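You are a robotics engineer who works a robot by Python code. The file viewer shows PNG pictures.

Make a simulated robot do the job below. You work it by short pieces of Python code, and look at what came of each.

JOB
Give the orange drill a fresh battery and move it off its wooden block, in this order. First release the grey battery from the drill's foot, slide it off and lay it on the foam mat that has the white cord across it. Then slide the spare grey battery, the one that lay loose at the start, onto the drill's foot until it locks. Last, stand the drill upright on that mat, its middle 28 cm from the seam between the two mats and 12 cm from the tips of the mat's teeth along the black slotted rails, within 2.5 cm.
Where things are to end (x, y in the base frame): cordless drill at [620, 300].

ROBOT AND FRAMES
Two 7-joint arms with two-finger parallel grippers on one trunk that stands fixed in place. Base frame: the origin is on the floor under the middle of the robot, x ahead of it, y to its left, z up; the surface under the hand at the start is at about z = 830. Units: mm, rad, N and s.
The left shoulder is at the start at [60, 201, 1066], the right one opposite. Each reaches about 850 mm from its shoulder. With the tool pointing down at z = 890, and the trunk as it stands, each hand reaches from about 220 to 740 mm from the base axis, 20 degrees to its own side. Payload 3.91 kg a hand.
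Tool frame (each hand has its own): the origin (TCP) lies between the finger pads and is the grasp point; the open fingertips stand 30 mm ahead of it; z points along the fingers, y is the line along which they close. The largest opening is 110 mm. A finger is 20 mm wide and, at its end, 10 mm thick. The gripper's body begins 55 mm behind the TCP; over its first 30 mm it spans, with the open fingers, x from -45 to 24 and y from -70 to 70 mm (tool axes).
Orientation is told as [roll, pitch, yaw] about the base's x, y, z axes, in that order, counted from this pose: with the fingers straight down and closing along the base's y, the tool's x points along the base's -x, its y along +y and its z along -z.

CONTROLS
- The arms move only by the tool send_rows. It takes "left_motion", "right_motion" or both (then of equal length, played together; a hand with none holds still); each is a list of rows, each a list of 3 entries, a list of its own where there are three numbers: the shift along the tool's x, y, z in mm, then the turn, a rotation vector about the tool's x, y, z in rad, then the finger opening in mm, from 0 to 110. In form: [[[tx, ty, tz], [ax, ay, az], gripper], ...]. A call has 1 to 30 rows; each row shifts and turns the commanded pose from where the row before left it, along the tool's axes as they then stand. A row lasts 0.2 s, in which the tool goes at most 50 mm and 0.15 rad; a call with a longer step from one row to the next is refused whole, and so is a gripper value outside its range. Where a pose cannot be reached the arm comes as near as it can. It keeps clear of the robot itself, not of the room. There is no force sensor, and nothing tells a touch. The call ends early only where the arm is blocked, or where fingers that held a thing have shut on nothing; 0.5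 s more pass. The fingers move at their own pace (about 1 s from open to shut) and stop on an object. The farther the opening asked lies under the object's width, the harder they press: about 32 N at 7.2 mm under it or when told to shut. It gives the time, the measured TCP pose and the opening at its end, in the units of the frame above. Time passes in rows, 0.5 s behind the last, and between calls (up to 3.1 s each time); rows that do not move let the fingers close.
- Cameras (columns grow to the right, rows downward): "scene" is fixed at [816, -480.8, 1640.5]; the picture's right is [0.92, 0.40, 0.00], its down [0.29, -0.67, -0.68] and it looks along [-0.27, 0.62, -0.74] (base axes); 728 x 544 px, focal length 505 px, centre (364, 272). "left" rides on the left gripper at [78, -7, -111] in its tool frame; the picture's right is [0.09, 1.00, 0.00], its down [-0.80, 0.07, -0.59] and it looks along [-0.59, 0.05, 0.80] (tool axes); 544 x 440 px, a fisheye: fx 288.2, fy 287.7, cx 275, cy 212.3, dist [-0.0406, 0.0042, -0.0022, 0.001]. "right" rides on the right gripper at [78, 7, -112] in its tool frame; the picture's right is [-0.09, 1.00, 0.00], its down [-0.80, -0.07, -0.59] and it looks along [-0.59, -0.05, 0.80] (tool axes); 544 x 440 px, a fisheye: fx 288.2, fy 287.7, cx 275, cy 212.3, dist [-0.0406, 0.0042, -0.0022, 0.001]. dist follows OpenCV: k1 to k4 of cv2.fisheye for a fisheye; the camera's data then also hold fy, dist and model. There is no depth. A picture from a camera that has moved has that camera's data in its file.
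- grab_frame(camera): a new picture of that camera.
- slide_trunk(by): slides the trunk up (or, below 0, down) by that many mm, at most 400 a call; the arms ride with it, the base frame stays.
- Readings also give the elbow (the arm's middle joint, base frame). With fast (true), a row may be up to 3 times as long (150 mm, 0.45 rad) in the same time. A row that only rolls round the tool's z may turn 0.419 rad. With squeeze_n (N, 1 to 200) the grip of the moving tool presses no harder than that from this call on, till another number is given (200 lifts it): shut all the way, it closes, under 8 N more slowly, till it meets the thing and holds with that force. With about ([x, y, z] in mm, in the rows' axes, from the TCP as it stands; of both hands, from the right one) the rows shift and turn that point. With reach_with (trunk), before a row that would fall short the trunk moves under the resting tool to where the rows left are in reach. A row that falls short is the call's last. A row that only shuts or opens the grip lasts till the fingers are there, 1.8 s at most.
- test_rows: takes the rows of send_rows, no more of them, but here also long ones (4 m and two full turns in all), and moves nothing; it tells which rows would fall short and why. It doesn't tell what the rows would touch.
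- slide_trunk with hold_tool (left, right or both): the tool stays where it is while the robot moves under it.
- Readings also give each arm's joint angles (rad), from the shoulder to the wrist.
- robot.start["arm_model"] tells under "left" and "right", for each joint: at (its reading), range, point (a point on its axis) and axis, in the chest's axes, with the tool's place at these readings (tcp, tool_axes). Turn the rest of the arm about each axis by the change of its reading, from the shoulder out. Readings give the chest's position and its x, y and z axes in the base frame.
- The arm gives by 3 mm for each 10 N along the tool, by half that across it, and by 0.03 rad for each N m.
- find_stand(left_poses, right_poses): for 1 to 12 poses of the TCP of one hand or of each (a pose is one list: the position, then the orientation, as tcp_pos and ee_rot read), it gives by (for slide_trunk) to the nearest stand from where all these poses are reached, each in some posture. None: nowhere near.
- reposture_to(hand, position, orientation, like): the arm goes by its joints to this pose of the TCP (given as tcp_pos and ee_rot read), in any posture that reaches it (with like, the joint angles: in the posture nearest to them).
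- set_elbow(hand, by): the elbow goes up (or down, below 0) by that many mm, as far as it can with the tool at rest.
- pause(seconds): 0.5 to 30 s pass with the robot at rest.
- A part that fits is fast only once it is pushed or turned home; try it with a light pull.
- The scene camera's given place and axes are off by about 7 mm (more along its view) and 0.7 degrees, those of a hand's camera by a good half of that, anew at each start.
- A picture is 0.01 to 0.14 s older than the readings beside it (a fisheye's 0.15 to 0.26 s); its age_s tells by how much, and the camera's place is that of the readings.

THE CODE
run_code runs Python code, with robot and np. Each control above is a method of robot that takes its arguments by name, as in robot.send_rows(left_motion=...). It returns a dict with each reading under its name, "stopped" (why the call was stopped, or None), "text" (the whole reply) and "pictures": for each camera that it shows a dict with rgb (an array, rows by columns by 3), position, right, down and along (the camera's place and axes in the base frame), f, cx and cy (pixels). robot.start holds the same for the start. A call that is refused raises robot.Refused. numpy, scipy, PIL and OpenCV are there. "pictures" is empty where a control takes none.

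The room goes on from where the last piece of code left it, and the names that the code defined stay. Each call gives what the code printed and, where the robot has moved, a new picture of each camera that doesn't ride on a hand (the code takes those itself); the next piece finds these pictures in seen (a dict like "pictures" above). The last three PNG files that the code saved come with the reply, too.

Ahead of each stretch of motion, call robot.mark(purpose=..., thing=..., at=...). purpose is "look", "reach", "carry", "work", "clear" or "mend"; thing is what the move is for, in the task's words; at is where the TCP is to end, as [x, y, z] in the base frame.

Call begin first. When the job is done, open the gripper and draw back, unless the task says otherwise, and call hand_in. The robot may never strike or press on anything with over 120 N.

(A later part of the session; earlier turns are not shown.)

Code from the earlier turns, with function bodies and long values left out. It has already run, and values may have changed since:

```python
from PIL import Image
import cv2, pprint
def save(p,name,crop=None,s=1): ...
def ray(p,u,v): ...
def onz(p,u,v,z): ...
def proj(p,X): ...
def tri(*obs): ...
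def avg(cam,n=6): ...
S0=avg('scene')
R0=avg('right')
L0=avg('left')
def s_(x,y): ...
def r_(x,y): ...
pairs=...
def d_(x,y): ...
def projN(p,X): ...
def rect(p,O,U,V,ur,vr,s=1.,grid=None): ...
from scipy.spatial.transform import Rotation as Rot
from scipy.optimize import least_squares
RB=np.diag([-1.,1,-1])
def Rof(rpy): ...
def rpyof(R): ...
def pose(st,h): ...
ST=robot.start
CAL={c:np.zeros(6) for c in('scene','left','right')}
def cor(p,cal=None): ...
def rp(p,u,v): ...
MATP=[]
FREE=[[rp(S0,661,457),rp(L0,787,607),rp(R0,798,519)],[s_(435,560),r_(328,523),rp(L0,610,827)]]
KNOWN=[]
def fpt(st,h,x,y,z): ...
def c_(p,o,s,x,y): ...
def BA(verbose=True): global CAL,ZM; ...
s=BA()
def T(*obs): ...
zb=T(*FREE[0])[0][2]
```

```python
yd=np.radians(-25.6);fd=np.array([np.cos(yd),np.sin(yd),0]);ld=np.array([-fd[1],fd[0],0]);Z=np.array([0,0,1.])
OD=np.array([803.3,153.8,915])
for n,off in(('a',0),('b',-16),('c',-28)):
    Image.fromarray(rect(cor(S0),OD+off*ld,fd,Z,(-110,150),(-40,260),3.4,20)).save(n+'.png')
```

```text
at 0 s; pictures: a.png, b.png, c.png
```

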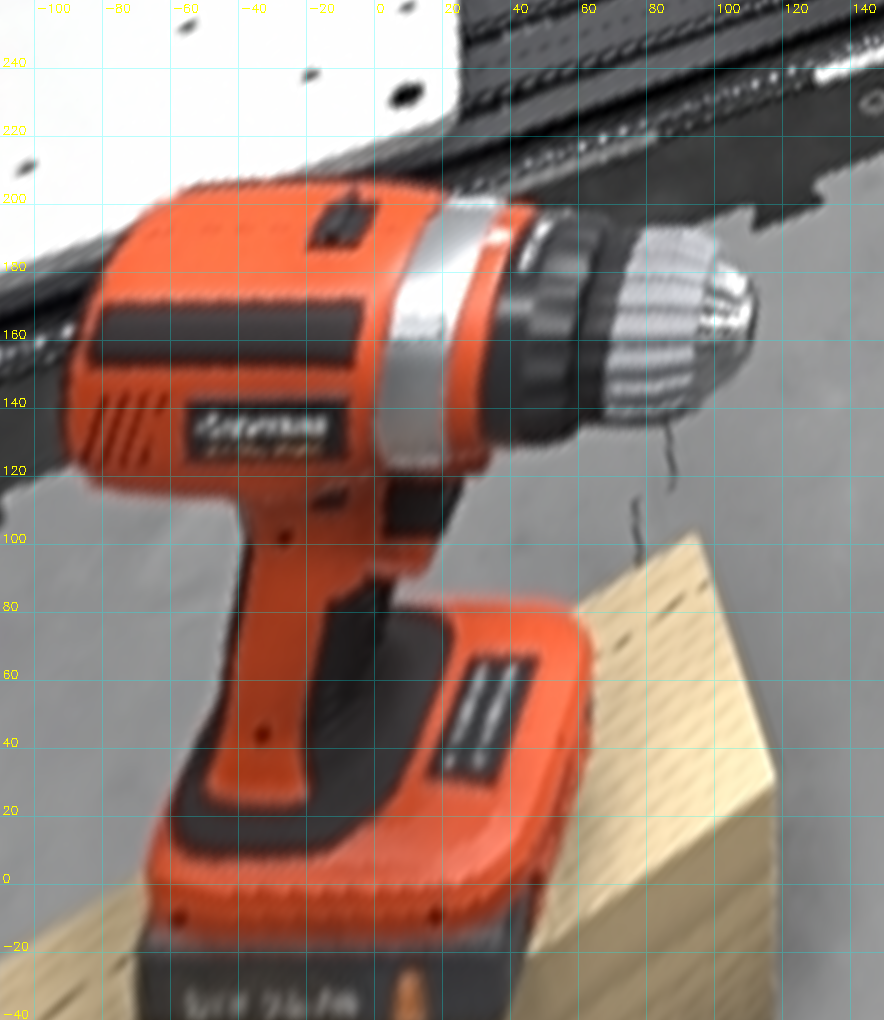

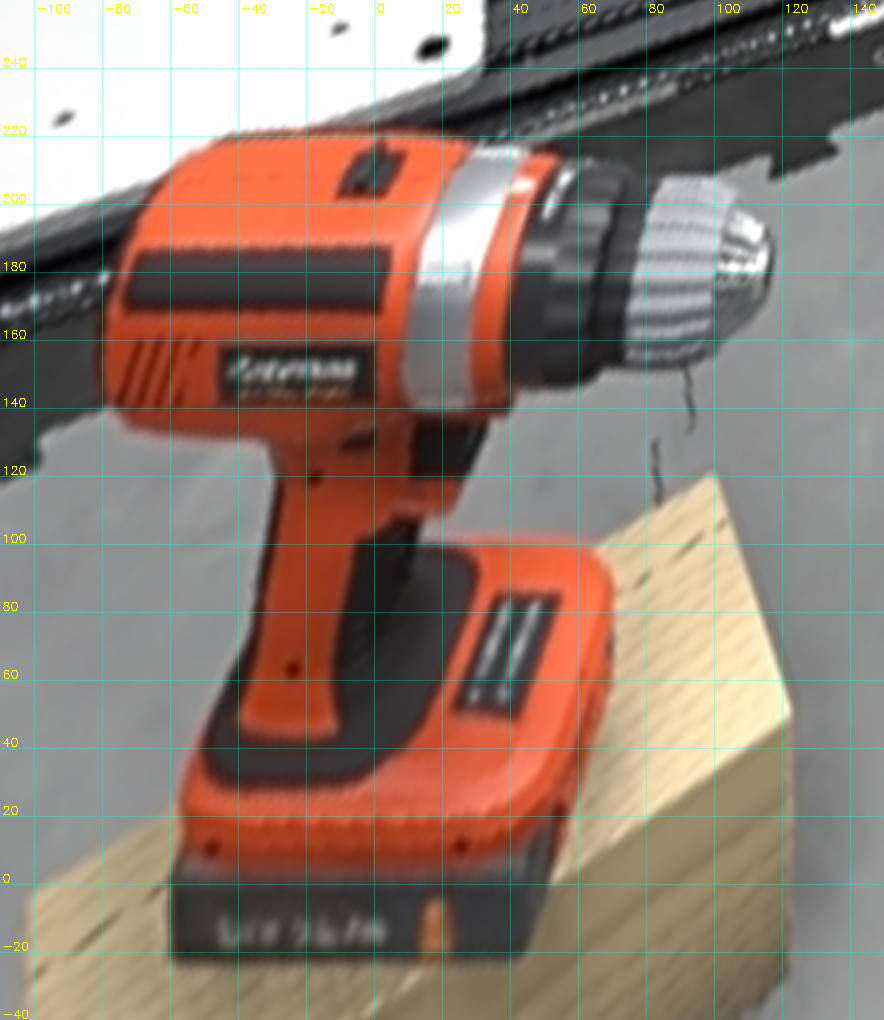

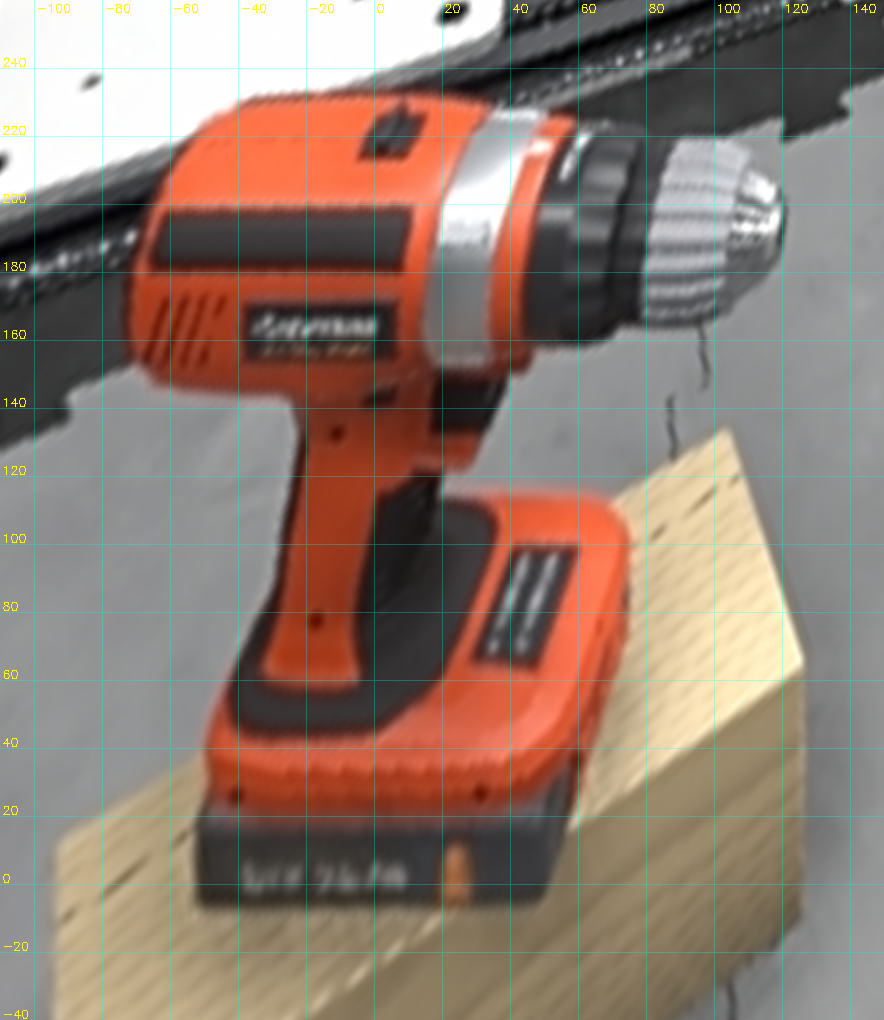

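```python
from scipy.spatial.transform import Slerp
from scipy.interpolate import CubicSpline, PchipInterpolator
AM=robot.start['arm_model']
def FK(h,q,st=None,full=False):
    st=st or ST;m=AM[h];R=np.eye(3);t=np.zeros(3);pts=[]
    for i in range(7):
        a=np.array(m['axis'][i]);a/=np.linalg.norm(a);p=np.array(m['point'][i]);pts.append(R@p+t)
        Ri=Rot.from_rotvec(a*(q[i]-m['at'][i])).as_matrix();t=t+R@(p-Ri@p);R=R@Ri
    C=np.array(st['chest axes']).T;c=np.array(st['chest position'])
    P=C@(R@np.array(m['tcp'])+t)+c;RR=C@R@np.array(m['tool_axes']).T
    return (P,RR,[C@p+c for p in pts]) if full else (P,RR)
def IK(h,P,R,q0,w=3):
    rg=np.array(AM[h]['range']);q0=np.array(q0,float)
    def r(q):
        p,rr=FK(h,q);return np.r_[p-P,300*Rot.from_matrix(R.T@rr).as_rotvec(),w*(q-q0)]
    s=least_squares(r,np.clip(q0,rg[:,0]+.02,rg[:,1]-.02),bounds=(rg[:,0]+.01,rg[:,1]-.01))
    return s.x,np.linalg.norm(s.fun[:6])
def Rh(yaw,tilt,roll=0):
    # tool z at heading yaw, tilt below the horizontal (deg); roll 0: camera below, 180: camera above
    return Rot.from_euler('z',yaw,degrees=True).as_matrix()@Rot.from_euler('y',tilt-90,degrees=True).as_matrix()@RB@Rot.from_euler('z',roll,degrees=True).as_matrix()
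def torows(P0,R0,poses):
    rows=[]
    for P,R,g in poses:
        rows.append([(R0.T@(P-P0)).tolist(),Rot.from_matrix(R0.T@R).as_rotvec().tolist(),float(g)]);P0,R0=P,R
    return rows
CMD={h:pose(ST,h) for h in('left','right')};GR={'left':110.,'right':110.}
def ease(n): t=np.arange(1,n+1)/n;return .5*t+.5*(.5-.5*np.cos(np.pi*t))
def keypath(keys,ts,n):
    # keys: [x,y,z,yaw,tilt,roll,grip]
    f=PchipInterpolator(ts,np.array(keys,float));return [(k[:3],Rh(*k[3:6]),k[6]) for k in f(ts[0]+ease(n)*(ts[-1]-ts[0]))]
def chk(rows): return max(np.linalg.norm(r[0]) for r in rows),max(np.linalg.norm(r[1]) for r in rows)
G=OD-20*fd+80*Z
for sg in(1,-1):
    Rg=Rh(-25.6,8,180);pre=G-110*Rg[:,2]
    ps=keypath([[*CMD['left'][0],0,90,0,110],[*pre,-25.6,8,180*sg,90]],[0,1],30)
    rows=torows(*CMD['left'],ps);print(sg,chk(rows))
    q=np.array(ST['left_joint angles'])
    more=keypath([[*pre,-25.6,8,180,90],[*G,-25.6,8,180,90],[600,100,1050,-63,8,180,0],[570,70,912,-63,8,180,0],[622,-26,912,-63,8,180,0],[612,318,912,-63,8,180,0]],range(6),25)
    for i,(P,R,g) in enumerate(ps+more):
        q,e=IK('left',P,R,q)
        if i%4==3: print(i,P.round(),q.round(2),round(e,1))
    print(robot.test_rows(left_motion=rows)['text'])
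```

```text
1 (np.float64(16.504015186638803), np.float64(0.1617810821504304))
3 [ 423.  279. 1231.] [-0.16  0.1  -0.    1.35 -0.36  1.61 -0.22] 0.0
7 [ 460.  269. 1200.] [-0.12  0.09  0.01  1.49 -0.36  1.3  -0.65] 0.0
11 [ 505.  257. 1162.] [-0.05  0.11  0.02  1.63 -0.33  0.9  -1.22] 0.0
15 [ 554.  244. 1121.] [ 0.11  0.2   0.12  1.75 -0.24  0.45 -1.92] 0.0
19 [ 602.  232. 1081.] [ 0.49  0.4   0.5   1.79 -0.32  0.07 -2.53] 0.0
23 [ 644.  221. 1046.] [ 0.6   0.63  0.59  1.74 -0.68 -0.21 -2.83] 0.0
27 [ 676.  212. 1020.] [ 0.53  0.79  0.47  1.64 -0.93 -0.45 -2.99] 0.0
31 [ 734.  200. 1002.] [ 0.37  0.94  0.3   1.38 -1.05 -0.53 -2.91] 0.0
35 [785. 166. 995.] [ 0.27  1.09  0.31  1.14 -1.11 -0.43 -2.82] 0.0
39 [ 615.  106. 1047.] [ 0.31  0.76  0.22  1.55 -1.79 -0.89 -2.34] 0.0
43 [571.  75. 917.] [ 0.39  1.02  0.24  1.66 -1.66 -0.88 -2.77] 0.0
47 [619. -21. 912.] [ 0.21  1.18  0.3   1.46 -1.56 -0.73 -2.76] 0.0
51 [620. 121. 912.] [ 0.38  1.07  0.16  1.41 -1.8  -0.99 -2.55] 0.0
every row is in reach
-1 (np.float64(16.504015186638803), np.float64(0.13569664932938194))
3 [ 423.  279. 1231.] [-0.18  0.1  -0.03  1.35 -0.36  1.61  0.34] 0.0
7 [ 460.  269. 1200.] [-0.18  0.09 -0.05  1.49 -0.35  1.3   0.7 ] 0.0
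11 [ 505.  257. 1162.] [-0.16  0.11 -0.1   1.63 -0.31  0.9   1.11] 0.0
15 [ 554.  244. 1121.] [-0.1   0.2  -0.13  1.75 -0.12  0.44  1.39] 0.0
19 [ 602.  232. 1081.] [0.4  0.38 0.38 1.79 0.31 0.07 1.31] 0.1
23 [ 644.  221. 1046.] [ 0.81  0.76  0.93  1.74  0.26 -0.16  1.41] 0.0
27 [ 676.  212. 1020.] [ 0.91  1.12  1.17  1.64  0.17 -0.2   1.47] 0.0
31 [ 734.  200. 1002.] [ 0.79  1.3   1.19  1.38  0.15 -0.1   1.48] 0.0
35 [785. 166. 995.] [ 0.61  1.36  1.14  1.14  0.16 -0.05  1.48] 0.0
39 [ 615.  106. 1047.] [0.83 1.13 1.18 1.55 0.17 0.45 1.51] 0.0
43 [571.  75. 917.] [0.93 1.44 1.12 1.66 0.05 0.33 1.28] 0.0
47 [619. -21. 912.] [0.64 1.55 1.11 1.46 0.06 0.24 1.3 ] 0.0
51 [620. 121. 912.] [0.89 1.43 1.11 1.41 0.06 0.55 1.3 ] 0.0
every row is in reach
at 0 s; pictures: scene
```

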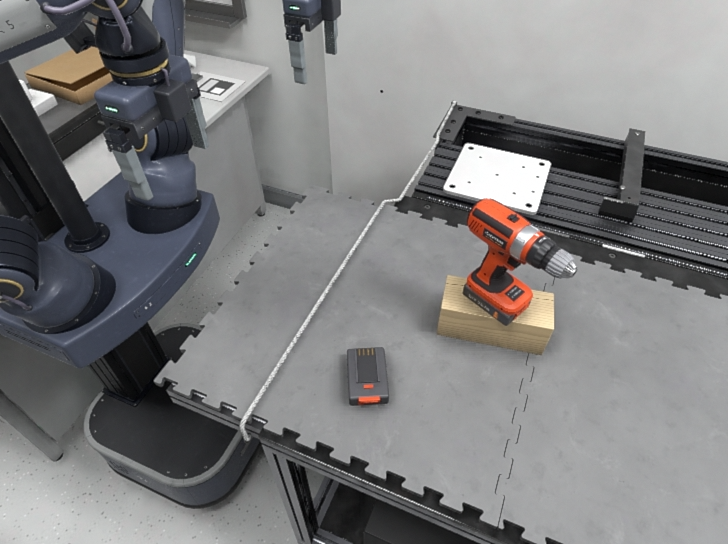

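```python
def line(P0,R0,g0,P1,R1,g1,n,via=None):
    rv=Rot.from_matrix(R0.T@R1).as_rotvec();out=[]
    for t in ease(n):
        P=P0+(P1-P0)*t if via is None else (1-t)**2*P0+2*t*(1-t)*np.array(via,float)+t*t*P1
        out.append((P,R0@Rot.from_rotvec(rv*t).as_matrix(),g0+(g1-g0)*t))
    return out
G=OD-20*fd+82*Z
Rp=Rh(-25.6,25,180);pre=G-150*fd+70*Z
print(Rot.from_matrix(CMD['left'][1].T@Rp).as_rotvec())
ps=line(*CMD['left'],110,pre,Rp,80,26)
more=keypath([[*pre,-25.6,25,180,90],[*G,-25.6,8,180,90],[620,135,1035,-63,8,180,0],[550,110,912,-63,8,180,0],[622,-26,912,-63,8,180,0],[612,318,912,-63,8,180,0]],range(6),25)
q=np.array(ST['left_joint angles'])
for i,(P,R,g) in enumerate(ps+more):
    q,e=IK('left',P,R,q)
    if i%3==1: print(i,P.round(),R[:,2].round(2),q.round(2),round(e,1),FK('left',q,full=True)[2][3].round())
print(chk(torows(*CMD['left'],ps)))
rest=[(np.array(k[:3],float),Rh(*k[3:6]),80) for k in [[*G,-25.6,8,180],[*(G+35*Z),-25.6,8,180],[620,135,1035,-63,8,180],[550,110,912,-63,8,180],[622,-26,912,-63,8,180],[612,318,912,-63,8,180]]]
print(robot.test_rows(left_motion=torows(*CMD['left'],ps[1::2]+rest))['text'])
```

```text
[ 1.477  0.335 -2.315]
1 [ 408.  283. 1244.] [-0.01 -0.07 -1.  ] [-0.15  0.14 -0.04  1.24 -0.28  1.8   0.16] 0.0 [ 107.  308. 1382.]
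4 [ 432.  277. 1227.] [-0.01 -0.21 -0.98] [-0.09  0.2  -0.08  1.21 -0.13  1.75  0.32] 0.0 [ 127.  308. 1378.]
7 [ 463.  270. 1204.] [ 0.03 -0.38 -0.93] [-0.02  0.27 -0.12  1.2   0.07  1.65  0.52] 0.0 [ 148.  310. 1372.]
10 [ 499.  262. 1178.] [ 0.14 -0.53 -0.83] [ 0.04  0.32 -0.15  1.25  0.29  1.49  0.73] 0.0 [ 164.  315. 1365.]
13 [ 536.  254. 1151.] [ 0.3  -0.63 -0.72] [ 0.09  0.35 -0.18  1.34  0.51  1.26  0.93] 0.0 [ 175.  319. 1360.]
16 [ 572.  245. 1124.] [ 0.48 -0.64 -0.6 ] [ 0.11  0.39 -0.18  1.46  0.73  1.    1.07] 0.0 [ 185.  321. 1354.]
19 [ 605.  238. 1100.] [ 0.64 -0.57 -0.51] [ 0.12  0.43 -0.15  1.55  0.97  0.74  1.14] 0.0 [ 198.  322. 1348.]
22 [ 631.  232. 1081.] [ 0.75 -0.48 -0.45] [ 0.14  0.48 -0.08  1.61  1.24  0.52  1.13] 0.0 [ 213.  324. 1340.]
25 [ 650.  227. 1067.] [ 0.82 -0.39 -0.42] [ 0.16  0.53 -0.01  1.63  1.53  0.37  1.01] 0.0 [ 226.  326. 1331.]
28 [ 737.  197. 1026.] [ 0.87 -0.42 -0.27] [0.16 0.84 0.03 1.35 1.92 0.45 0.62] 0.0 [ 308.  315. 1263.]
31 [785. 165. 997.] [ 0.89 -0.43 -0.14] [0.14 1.06 0.05 1.14 2.1  0.54 0.45] 0.0 [ 351.  295. 1207.]
34 [ 688.  144. 1023.] [ 0.63 -0.77 -0.14] [ 0.18  0.89 -0.03  1.33  1.57  0.92  0.8 ] 0.0 [ 318.  317. 1248.]
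37 [584. 127. 997.] [ 0.45 -0.88 -0.14] [ 0.23  0.8  -0.04  1.62  1.47  1.09  0.63] 0.0 [ 295.  334. 1267.]
40 [554.  99. 912.] [ 0.45 -0.88 -0.14] [ 0.27  0.98 -0.01  1.7   1.57  1.07  0.34] 0.0 [ 328.  337. 1217.]
43 [617. -18. 912.] [ 0.45 -0.88 -0.14] [0.07 1.15 0.08 1.46 1.72 0.88 0.4 ] 0.0 [ 367.  268. 1188.]
46 [621.  54. 912.] [ 0.45 -0.88 -0.14] [0.17 1.1  0.01 1.45 1.59 0.99 0.5 ] 0.0 [ 356.  300. 1192.]
49 [615. 256. 912.] [ 0.45 -0.88 -0.14] [ 0.44  1.07 -0.15  1.21  1.33  1.36  0.73] 0.0 [ 327.  374. 1175.]
(np.float64(15.760547823299762), np.float64(0.13658928895255124))
every row is in reach
at 0 s; pictures: scene
```

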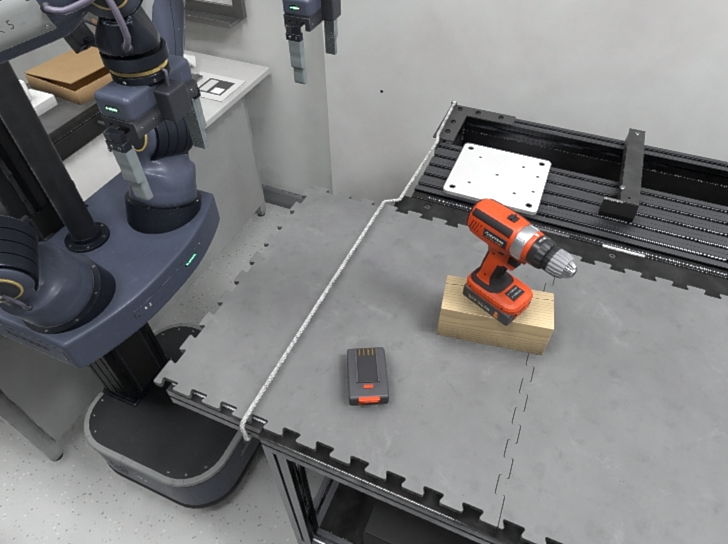

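```python
def send(left=None,right=None,**kw):
    global ST
    a={}
    for h,ps in(('left',left),('right',right)):
        if ps is not None: a[h+'_motion']=torows(*CMD[h],ps)
    r=robot.send_rows(**a,**kw);ST=r
    for h,ps in(('left',left),('right',right)):
        if ps is not None: CMD[h]=(ps[-1][0].copy(),ps[-1][1].copy());GR[h]=ps[-1][2]
    print('t',r['time'],'stopped',r['stopped'])
    if r['stopped']: print(r['text'])
    rep()
    return r
def rep():
    for h in('left','right'):
        P,R=pose(ST,h)
        print(h,P,'err',(P-CMD[h][0]).round(1),Rot.from_matrix(R@CMD[h][1].T).as_rotvec().round(3),'open',ST[h+'_opening'],'q',ST[h+'_joint angles'])
def shot(cam,n=4):
    p=avg(cam,n);p['cam']=cam;p['st']={k:v for k,v in ST.items() if k!='pictures'};return p
Rg=Rh(-25.6,8,180);pre=G-125*Rg[:,2]
ps=line(*CMD['left'],110,pre,Rg,76,25);print(chk(torows(*CMD['left'],ps)))
robot.mark(purpose='reach',thing='orange drill',at=G.round().tolist())
r=send(left=ps)
print(r['text'])
L1=shot('left');S1=shot('scene');save(L1,'l.png',None,2)
```

```text
(np.float64(19.106955270061043), np.float64(0.14425897637657822))
t 6.2 stopped None
left [ 671.6  216.5 1016.5] err [-2.   0.6  2.1] [0.002 0.001 0.007] open 76.9 q [0.312, 0.752, 0.11, 1.658, 2.19, 0.702, 0.218]
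right [ 369.6  -75.8 1269.2] err [-0.4 -0.1  0.1] [0.    0.002 0.   ] open 110.0 q [-0.677, 0.265, 0.028, 1.258, -0.283, 1.841, 0.66]
time: 6.2
left_tcp_pos: [671.6, 216.5, 1016.5]
left_ee_rot: [-0.008, 1.43, 2.694]
left_opening: 76.9
left_joint angles: [0.312, 0.752, 0.11, 1.658, 2.19, 0.702, 0.218]
left_elbow: [282.3, 354.4, 1276.1]
right_tcp_pos: [369.6, -75.8, 1269.2]
right_ee_rot: [0.0, 0.002, 0.0]
right_opening: 110.0
right_joint angles: [-0.677, 0.265, 0.028, 1.258, -0.283, 1.841, 0.66]
right_elbow: [127.6, -261.8, 1389.5]
left joints allow a turn about the tool's z of: [4.363, -4.014]
trunk travel left (down, up): [-510.0, 80.0]
chest position: [1.1, 0.1, 1066.6]
chest axes: [[1.0, 0.0, -0.0019], [0.0, 1.0, -0.0005], [0.0019, 0.0005, 1.0]]
at 6 s; pictures: scene, l.png
```

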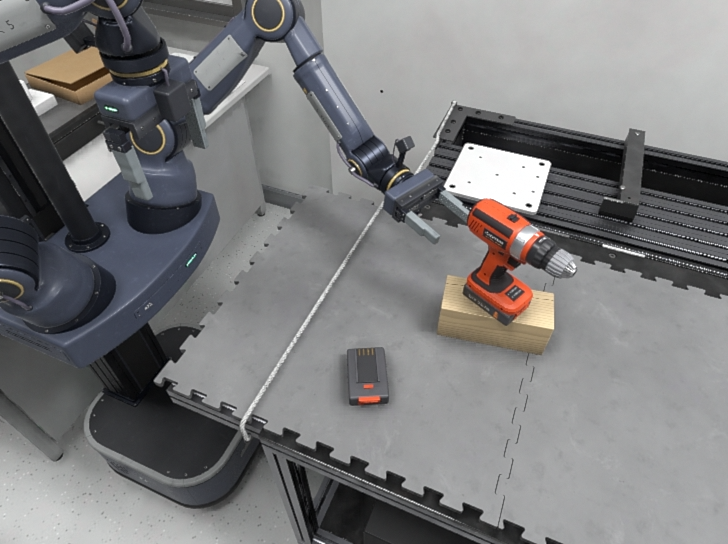

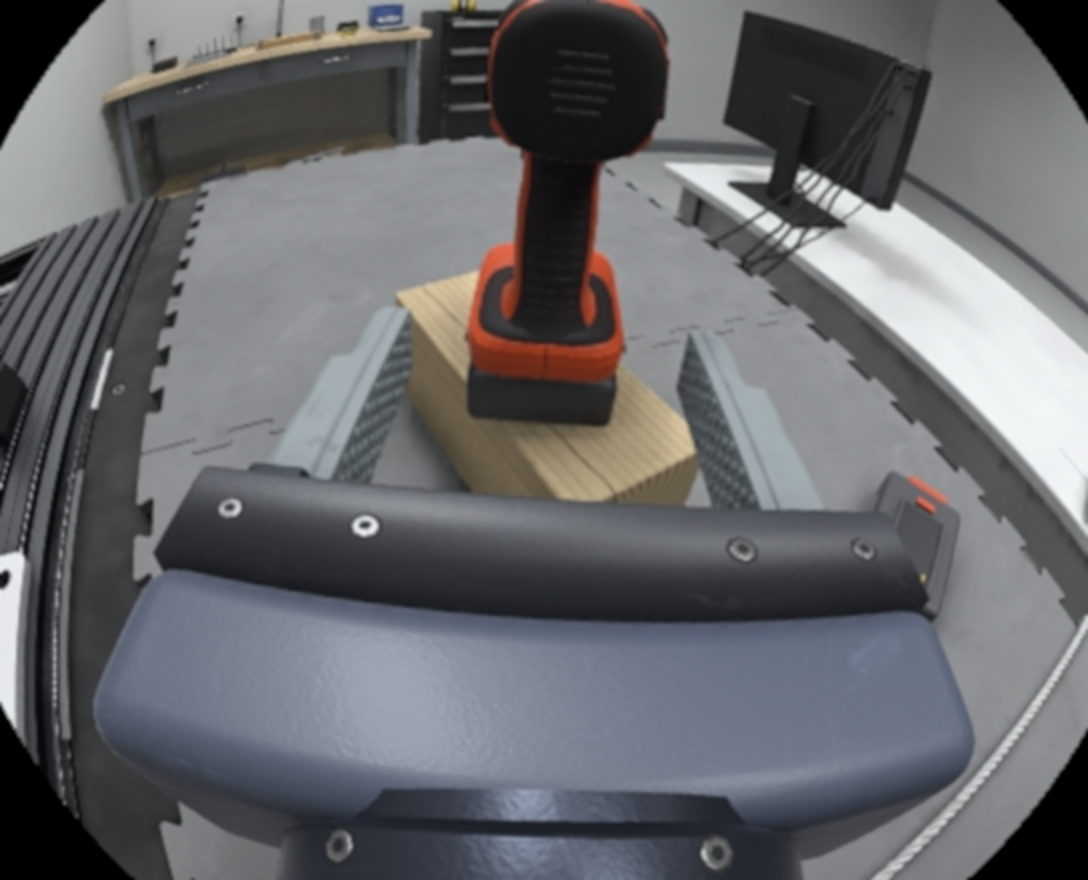

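```python
a=rect(cor(L1),OD-49*fd,-ld,Z,(-60,60),(-20,200),4,10)
b=rect(cor(L1),OD-18*fd,-ld,Z,(-60,60),(-20,200),4,10)
c=rect(cor(L1),OD-70*fd,-ld,Z,(-60,60),(-20,200),4,10)
Image.fromarray(np.hstack([a,b,c])).save('a.png')
save(L1,'l.png',(180,100,370,260),6)
save(S1,'s.png',(350,120,480,250),7)
```

```text
at 6 s; pictures: a.png, l.png, s.png
```

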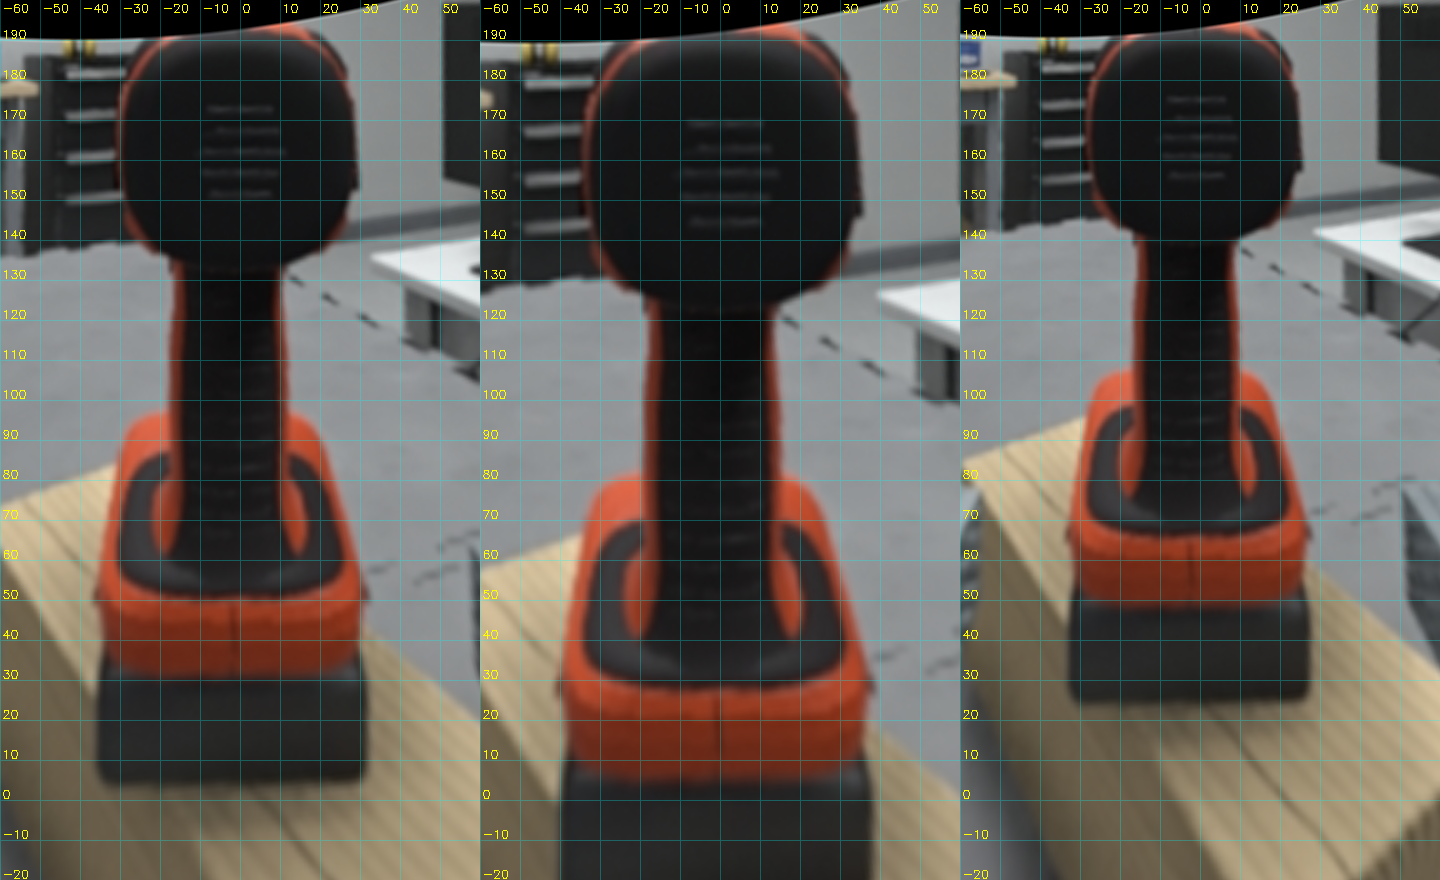

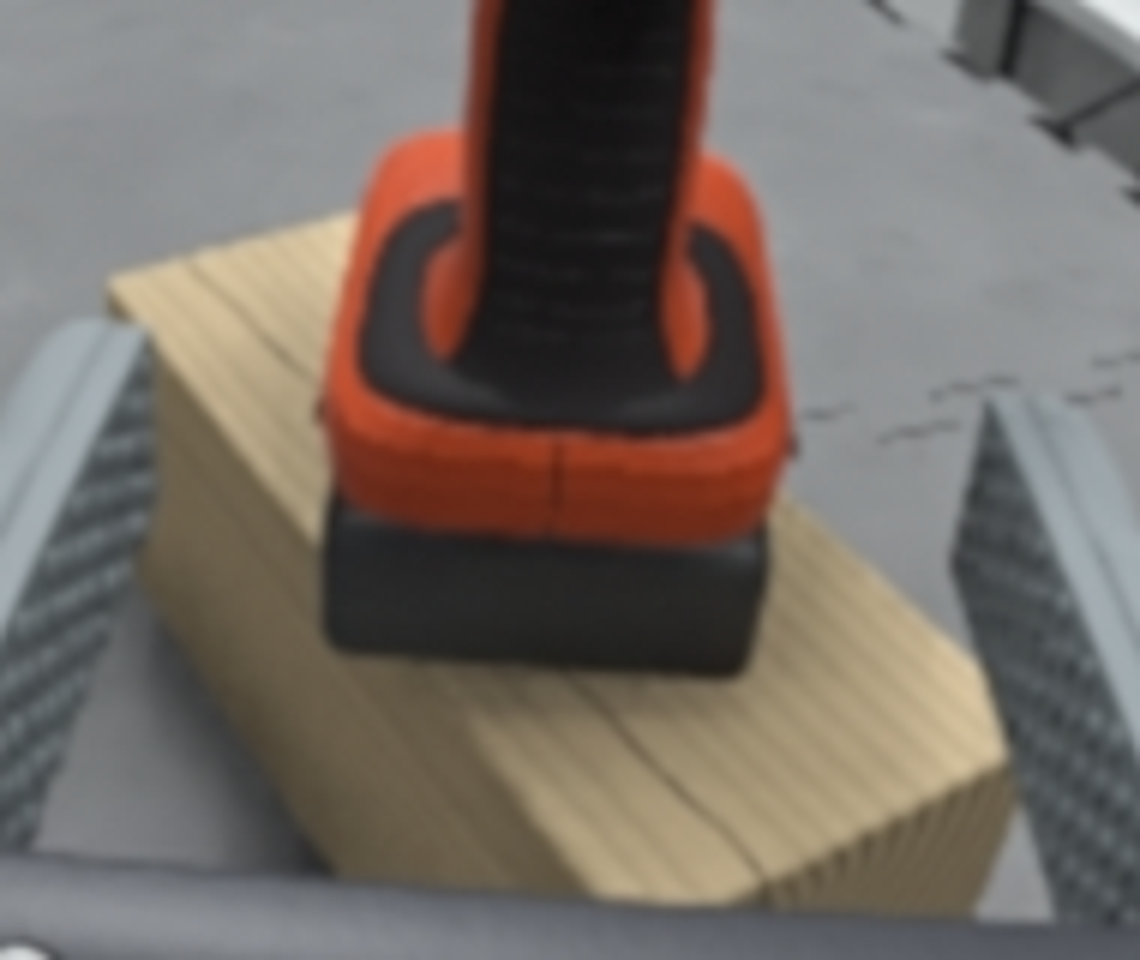

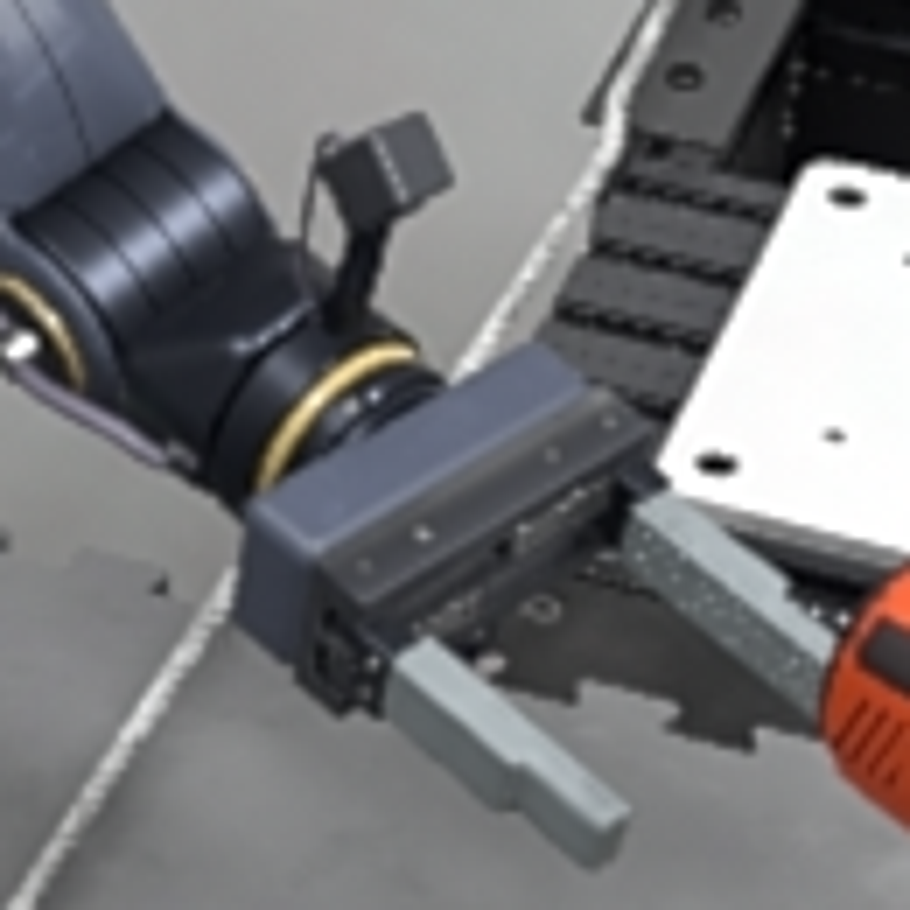

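```python
def crops(items,name,w=24,s=12):
    ims=[]
    for p,u,v in items:
        ui,vi=int(round(u))-w//2,int(round(v))-w//2
        im=np.array(Image.fromarray(np.clip(p['rgb'],0,255).astype(np.uint8)).crop((ui,vi,ui+w,vi+w)).resize((w*s,w*s),Image.BICUBIC))
        im=np.clip((im-im.min())*255./(im.max()-im.min()+1),0,255).astype(np.uint8)
        cv2.circle(im,(int((u-ui+.5)*s),int((v-vi+.5)*s)),3,(0,255,0),-1);cv2.putText(im,f'{u:.1f},{v:.1f}',(3,14),0,.5,(255,255,0),1);ims.append(im)
    while len(ims)%4: ims.append(ims[0]*0)
    Image.fromarray(np.vstack([np.hstack(ims[i:i+4]) for i in range(0,len(ims),4)])).save(name)
L0['st']=R0['st']=S0['st']=robot.start
it=[]
for p,h in((L0,'left'),(R0,'right'),(L1,'left')):
    o=p['st'][h+'_opening']/2
    for x,y in((10,-o),(-10,-o),(10,o),(-10,o)): it.append((p,*proj(p,fpt(p['st'],h,x,y,30))))
crops(it,'a.png')
for p,h in((L0,'left'),(R0,'right'),(L1,'left')):
    P,R=pose(p['st'],h);print(R.T@(p['position']-P),R.T@p['right'],R.T@p['along'])
```

```text
[  78.506   -5.767 -111.427] [0.09  0.996 0.001] [-0.592  0.052  0.804]
[  78.4    6.5 -111.5] [-0.087  0.996  0.001] [-0.592 -0.052  0.804]
[  77.987   -9.26  -110.275] [ 0.088  0.996 -0.002] [-0.592  0.054  0.804]
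at 6 s; pictures: a.png
```

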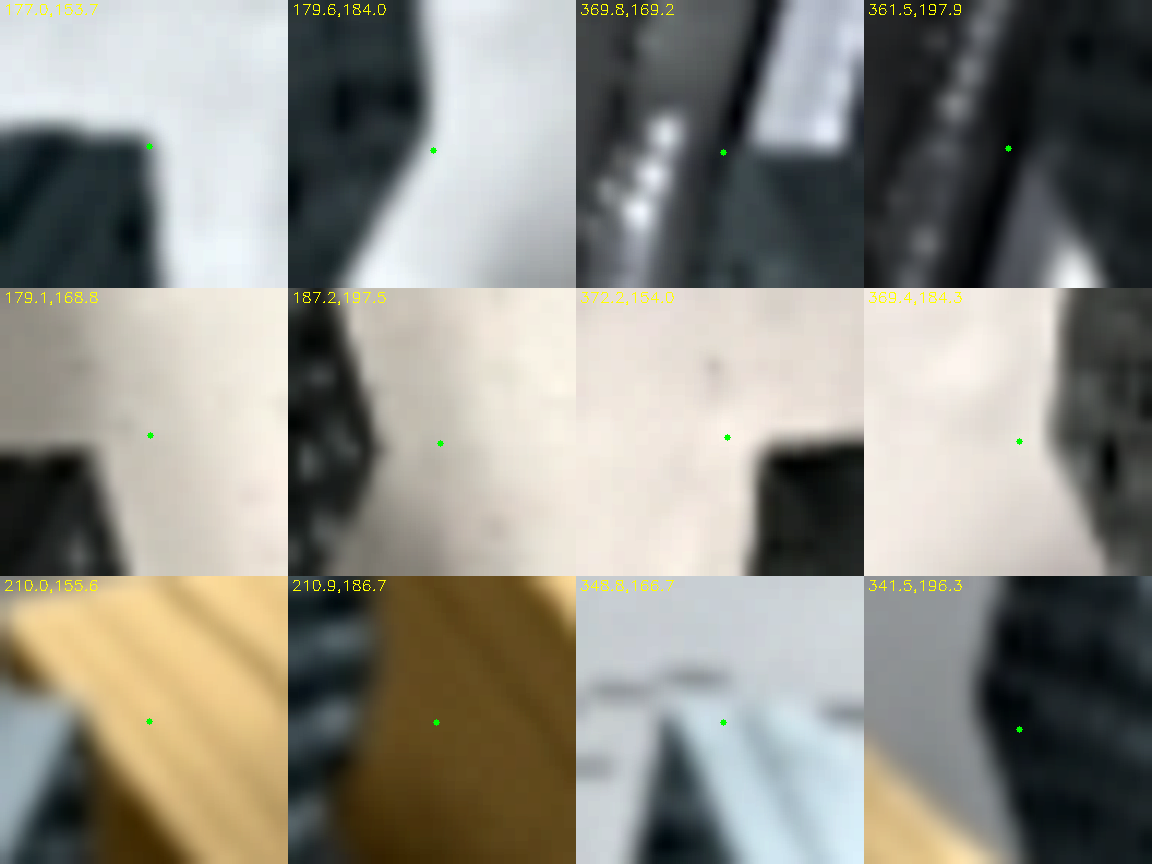

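```python
for i in range(2):
    r=robot.grab_frame(camera='left');print(r['text']);print(r.keys());print(r['pictures']['left']['position'],r['pictures']['left']['along'],r['pictures']['left']['right'])
print(L1['position'],CMD['left'][0]+CMD['left'][1]@np.array([78.4,-6.6,-111.5]))
print(CMD['left'][1].T@L1['right'],CMD['left'][1].T@L1['along'])
r=robot.grab_frame(camera='right');print(r['pictures']['right']['position'],R0['position'],R0['right'],R0['down'],R0['along'])
```

```text
taken
dict_keys(['stopped', 'text', 'taken', 'pictures'])
[ 586.6  266.6 1109.2] [ 0.623 -0.352 -0.699] [-0.415 -0.906  0.086]
taken
dict_keys(['stopped', 'text', 'taken', 'pictures'])
[ 586.6  266.6 1109.2] [ 0.623 -0.352 -0.699] [-0.415 -0.906  0.086]
[ 586.6  266.6 1109.2] [ 586.747  264.873 1107.551]
[0.088 0.996 0.005] [-0.593  0.048  0.804]
[ 291.3  -69.3 1380.6] [ 291.6  -69.2 1380.6] [ 0.087  0.996 -0.001] [ 0.801 -0.069  0.595] [ 0.592 -0.052 -0.804]
at 6 s; pictures: none, as the robot has not moved
```

```python
def mount(h):
    a=np.radians(-5 if h=='left' else 5);Rz=Rot.from_euler('z',a).as_matrix();b=np.radians(36.46)
    al=np.array([-np.sin(b),0,np.cos(b)]);ri=np.array([0,1.,0]);return np.array([78.4,-6.6 if h=='left' else 6.6,-111.5]),Rz@np.stack([ri,np.cross(al,ri),al],1)
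def tool(p):
    t,M=mount(p['cam']);R=Rot.from_matrix(np.stack([p['right'],p['down'],p['along']],1)@M.T).as_matrix();return p['position']-R@t,R
def tp(p,*x): P,R=tool(p);return P+R@np.array(x,float)
P,R=tool(L1);print(P-CMD['left'][0],Rot.from_matrix(R@CMD['left'][1].T).as_rotvec())
for p,o,pts in((L0,54.9,[((10,-1),(177.2,152.6)),((-10,-1),(179.5,182.6))]),(R0,55,[((10,-1),(174.4,170.2)),((-10,-1),(182.5,198.2)),((10,1),(374.8,154.9)),((-10,1),(371.7,184.6))]),(L1,38.3,[((10,-1),(204.5,154.4)),((10,1),(344.1,165.3)),((-10,1),(337.6,194.2))])):
    for (x,sg),uv in pts: KNOWN.append((tp(p,x,sg*o,30),(p,*uv)))
l1=lambda x,y:c_(L1,(180,100),6,x,y)
sd=lambda x,y:c_(S0,(420,180),5,x,y)
FREE[0].append(l1(1008,757))
FREE[1].append((L1,462.8,252))
FREE.append([sd(668,567),l1(106,281)])
KNOWN.append((tp(L1,10,38.3,30),c_(S1,(350,120),7,632,808)))
s=BA();print(s.fun[-2*len(KNOWN)-20:].round(1))
for n,c in (('RRbot',l1(748,680)),('RLbot',l1(325,652))): print(n,(onz(cor(L1),*c[1:],915)-OD)@np.stack([fd,ld,Z],1))
for x,y in [(128,437),(555,760)]: print((onz(cor(S0),*c_(S0,(450,250),10,x,y)[1:],915)-OD)@np.stack([fd,ld,Z],1))
a=rect(cor(L1),OD-49*fd,-ld,Z,(-60,60),(-20,200),4,10)
b=rect(cor(L1),OD-18*fd,-ld,Z,(-60,60),(-20,200),4,10)
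c=rect(cor(L1),OD+48*Z,-ld,fd,(-60,60),(-110,110),4,10)
Image.fromarray(np.hstack([a,b,c])).save('a.png')
```

```text
[0.034 2.207 1.567] [0.    0.001 0.005]
{'scene': array([-0.01 ,  0.005,  0.008,  0.995, -1.557, -2.756]), 'left': array([ 0.001, -0.002, -0.004,  0.973,  0.624,  0.558]), 'right': array([-0.001, -0.001, -0.005,  0.863, -1.36 ,  6.206])} 827.1930656308207 rms 0.7575486811697218
[[545.8, 426.6], [583.3, 427.0], [608.5, 426.8], [645.8, 427.2], [540.7, -184.8], [572.7, -184.9], [666.0, -184.4], [698.1, -184.5], [761.1, -184.5], [278.1, -200.8], [277.8, 425.3], [722.2, 100.5]] [[723.8, 101.8, 907.4], [648.7, -73.4, 860.8], [904.2, 213.3, 913.7]]
[ 2.3  1.   3.6 -0.4  2.1 -1.1  2.2 -0.4 -0.6 -0.1  0.3  0.9 -2.   0.5 -0.8  0.8 -0.5  0.5 -0.4 -0.4  0.2 -0.9 -0.6  0.6 -0.1 -0.5  0.5 -0.3 -0.8
  0.4 -1.2 -0.4 -0.1  0.   0.4  0.6 -0.3 -1.6  0.4  0.7 -0.2 -0.8 -0.1  1.7  1.4 -0.9 -1.2 -0.4 -1.9  0.8  0.7 -0.7]
RRbot [-43.869 -34.353   0.   ]
RLbot [-45.076  34.259   0.   ]
[-46.207 -31.057  -0.   ]
[ 53.216 -30.599   0.   ]
at 6 s; pictures: a.png
```

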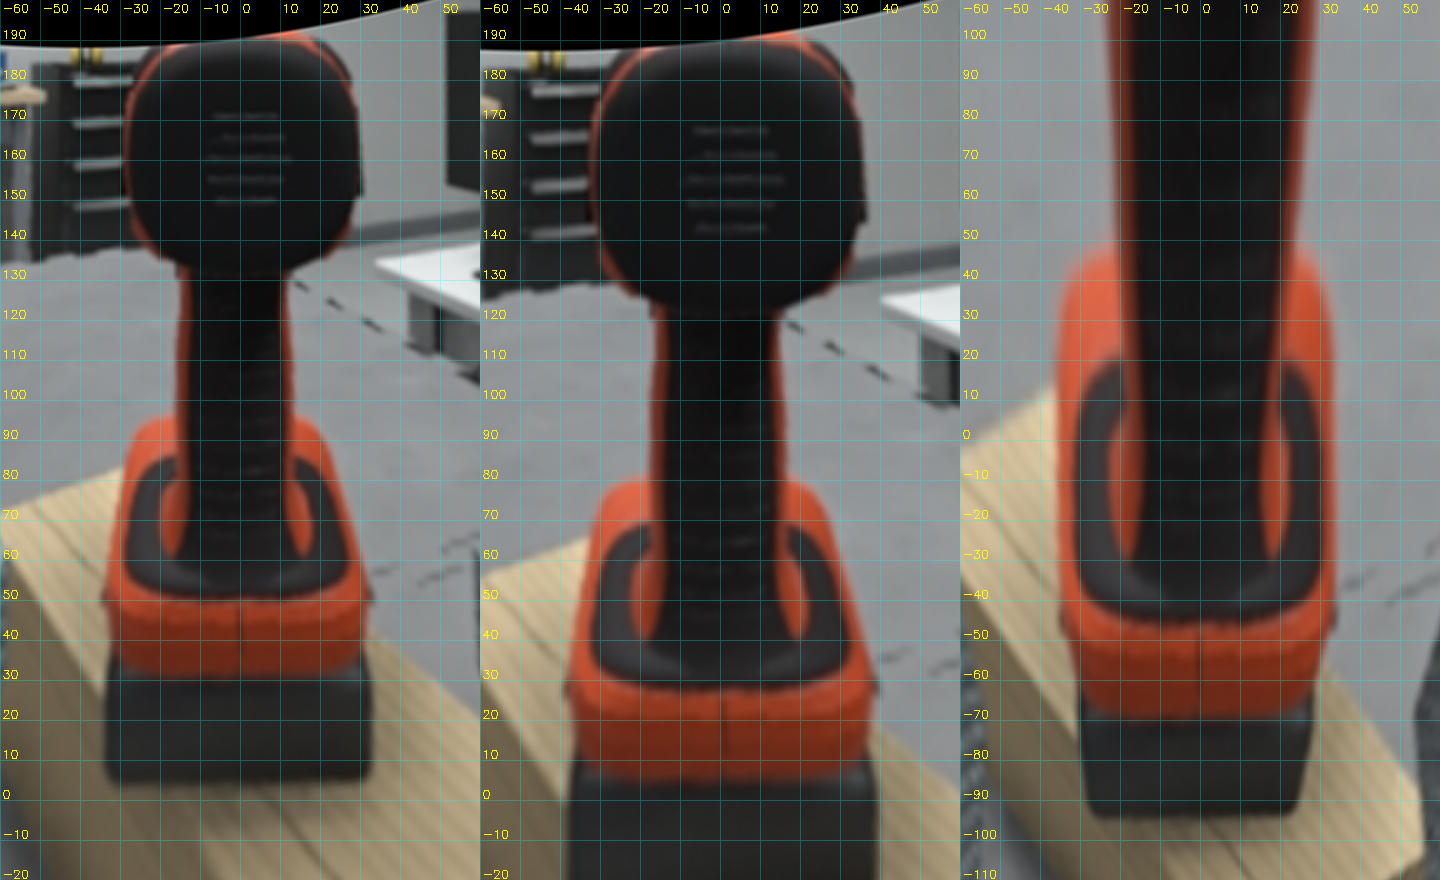

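```python
G=OD-18*fd-0.7*ld+81*Z;Rg=Rh(-25.1,8,180)
robot.mark(purpose='reach',thing='orange drill',at=G.round().tolist())
ps=line(*CMD['left'],76,G,Rg,56,8)+[(G,Rg,56),(G,Rg,0)]
r=send(left=ps)
L2=shot('left');S2=shot('scene');save(L2,'l.png',None,2);save(S2,'s.png',(400,160,600,370),5)
print(tool(L2)[0]-G)
```

```text
t 9.4 stopped None
left [785.8 160.6 998.4] err [-1.  -0.3  2.4] [-0.001  0.003  0.003] open 35.4 q [0.182, 1.056, 0.15, 1.162, 2.129, 0.49, 0.351]
right [ 369.6  -76.  1269.1] err [-0.4 -0.3  0. ] [0.    0.002 0.   ] open 110.0 q [-0.677, 0.265, 0.028, 1.258, -0.283, 1.841, 0.66]
[ 1.097 -0.248  1.575]
at 9 s; pictures: scene, l.png, s.png
```

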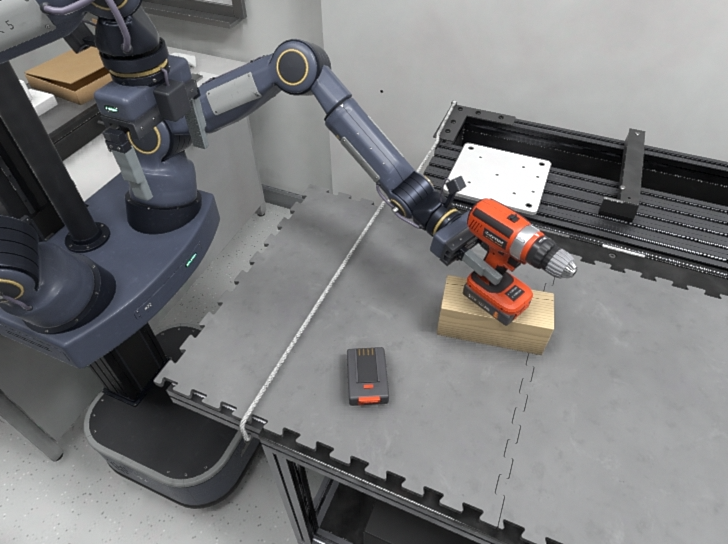

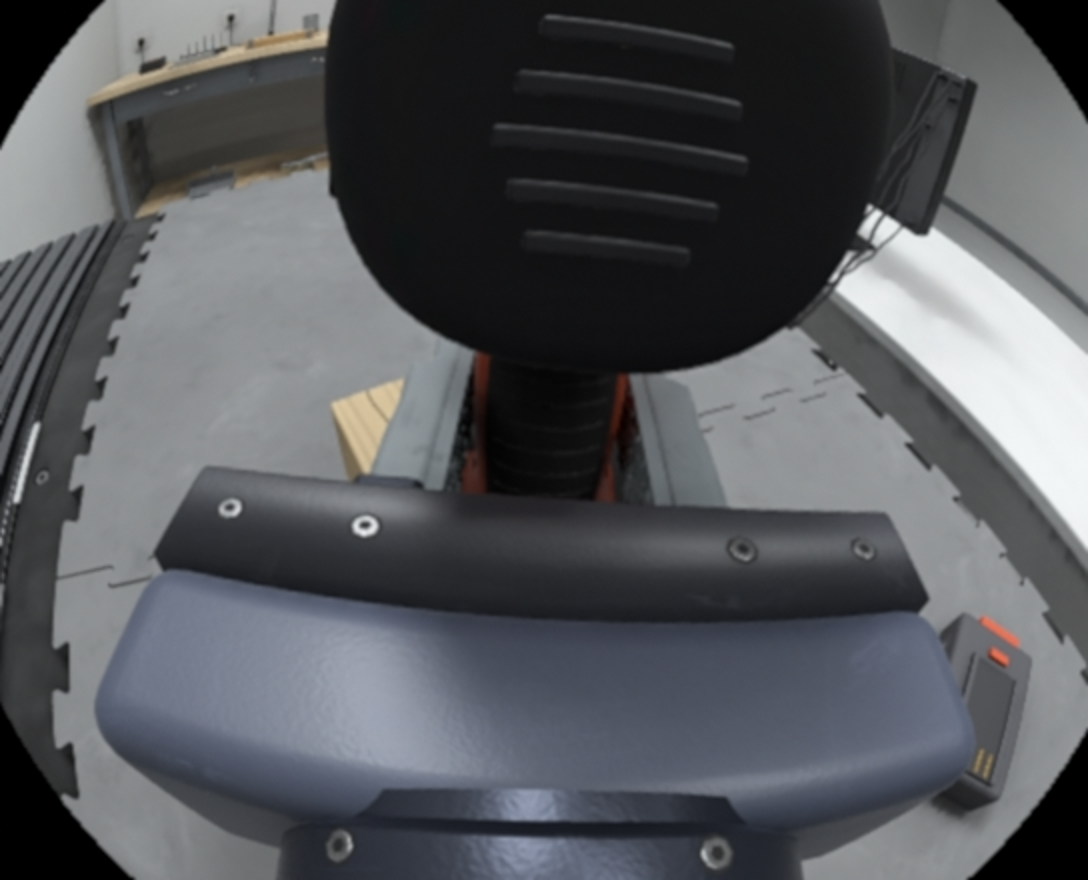

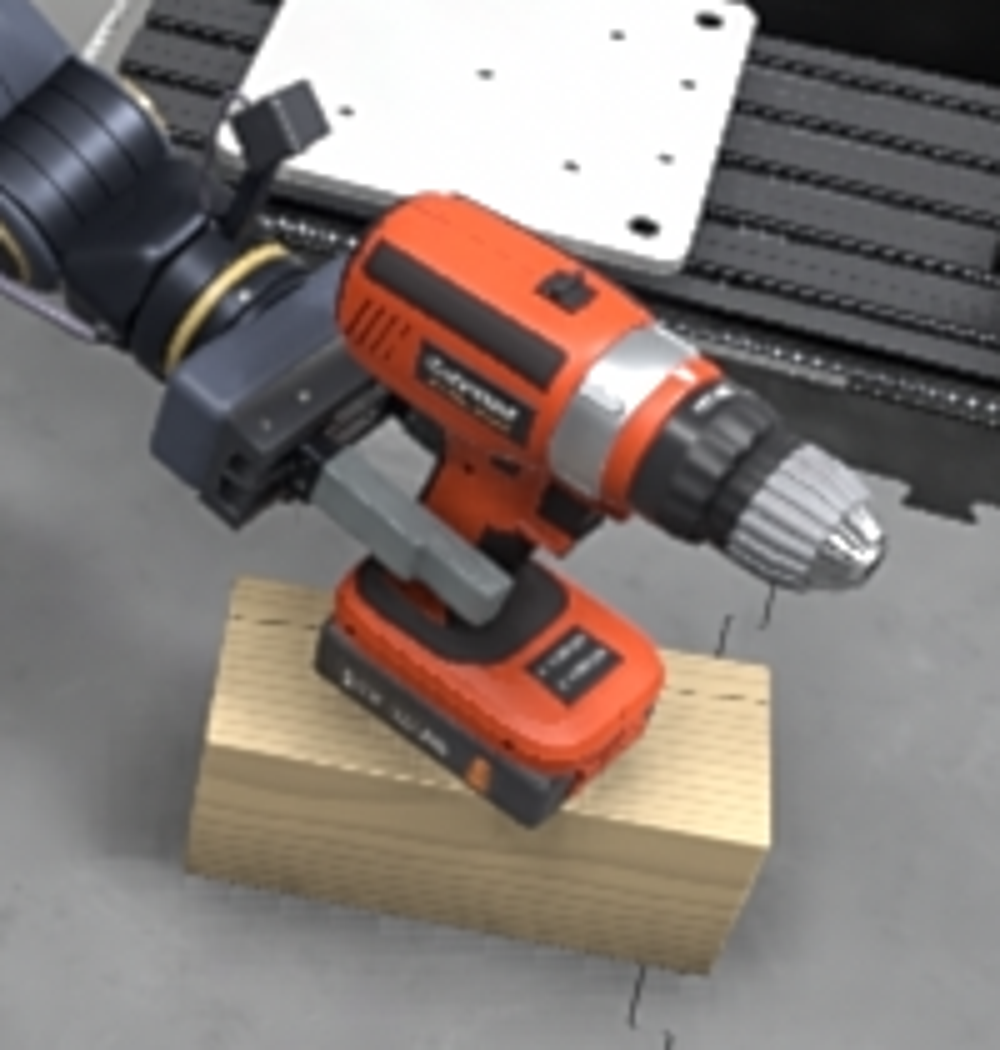

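```python
def slip(a,b):
    ga=np.float32(a['rgb']).mean(2);gb=np.float32(b['rgb']).mean(2)
    f=lambda g:(lambda l:l-cv2.GaussianBlur(l,(0,0),5))(np.log(g+8))
    ga,gb=f(ga),f(gb)
    m=cv2.matchTemplate(gb[0:200,200:430],ga[28:140,235:385],cv2.TM_CCOEFF_NORMED);_,v,_,(x,y)=cv2.minMaxLoc(m)
    sub=lambda a,b,c:.5*(a-c)/(a-2*b+c)
    return round(x+200-235+sub(*m[y,x-1:x+2]),2),round(y-28+sub(*m[y-1:y+2,x]),2),round(v,2)
robot.mark(purpose='carry',thing='orange drill',at=[612,135,1030])
r=send(left=line(*CMD['left'],0,G+22*Z-3*fd,Rg,0,4))
L3=shot('left');S3=shot('scene');print(slip(L2,L3),tool(L3)[0]-CMD['left'][0]);save(L3,'l.png',None,1)
```

```text
t 10.7 stopped None
left [ 783.5  162.7 1019.7] err [-0.6  0.5  1.7] [ 0.001 -0.    -0.001] open 35.5 q [0.176, 1.005, 0.159, 1.189, 2.112, 0.466, 0.374]
right [ 369.7  -76.  1269.3] err [-0.3 -0.3  0.2] [0.    0.002 0.   ] open 110.0 q [-0.679, 0.264, 0.03, 1.26, -0.283, 1.841, 0.661]
(np.float32(-14.24), np.float32(-3.8), 0.16) [0.037 1.193 1.869]
at 11 s; pictures: scene, l.png
```

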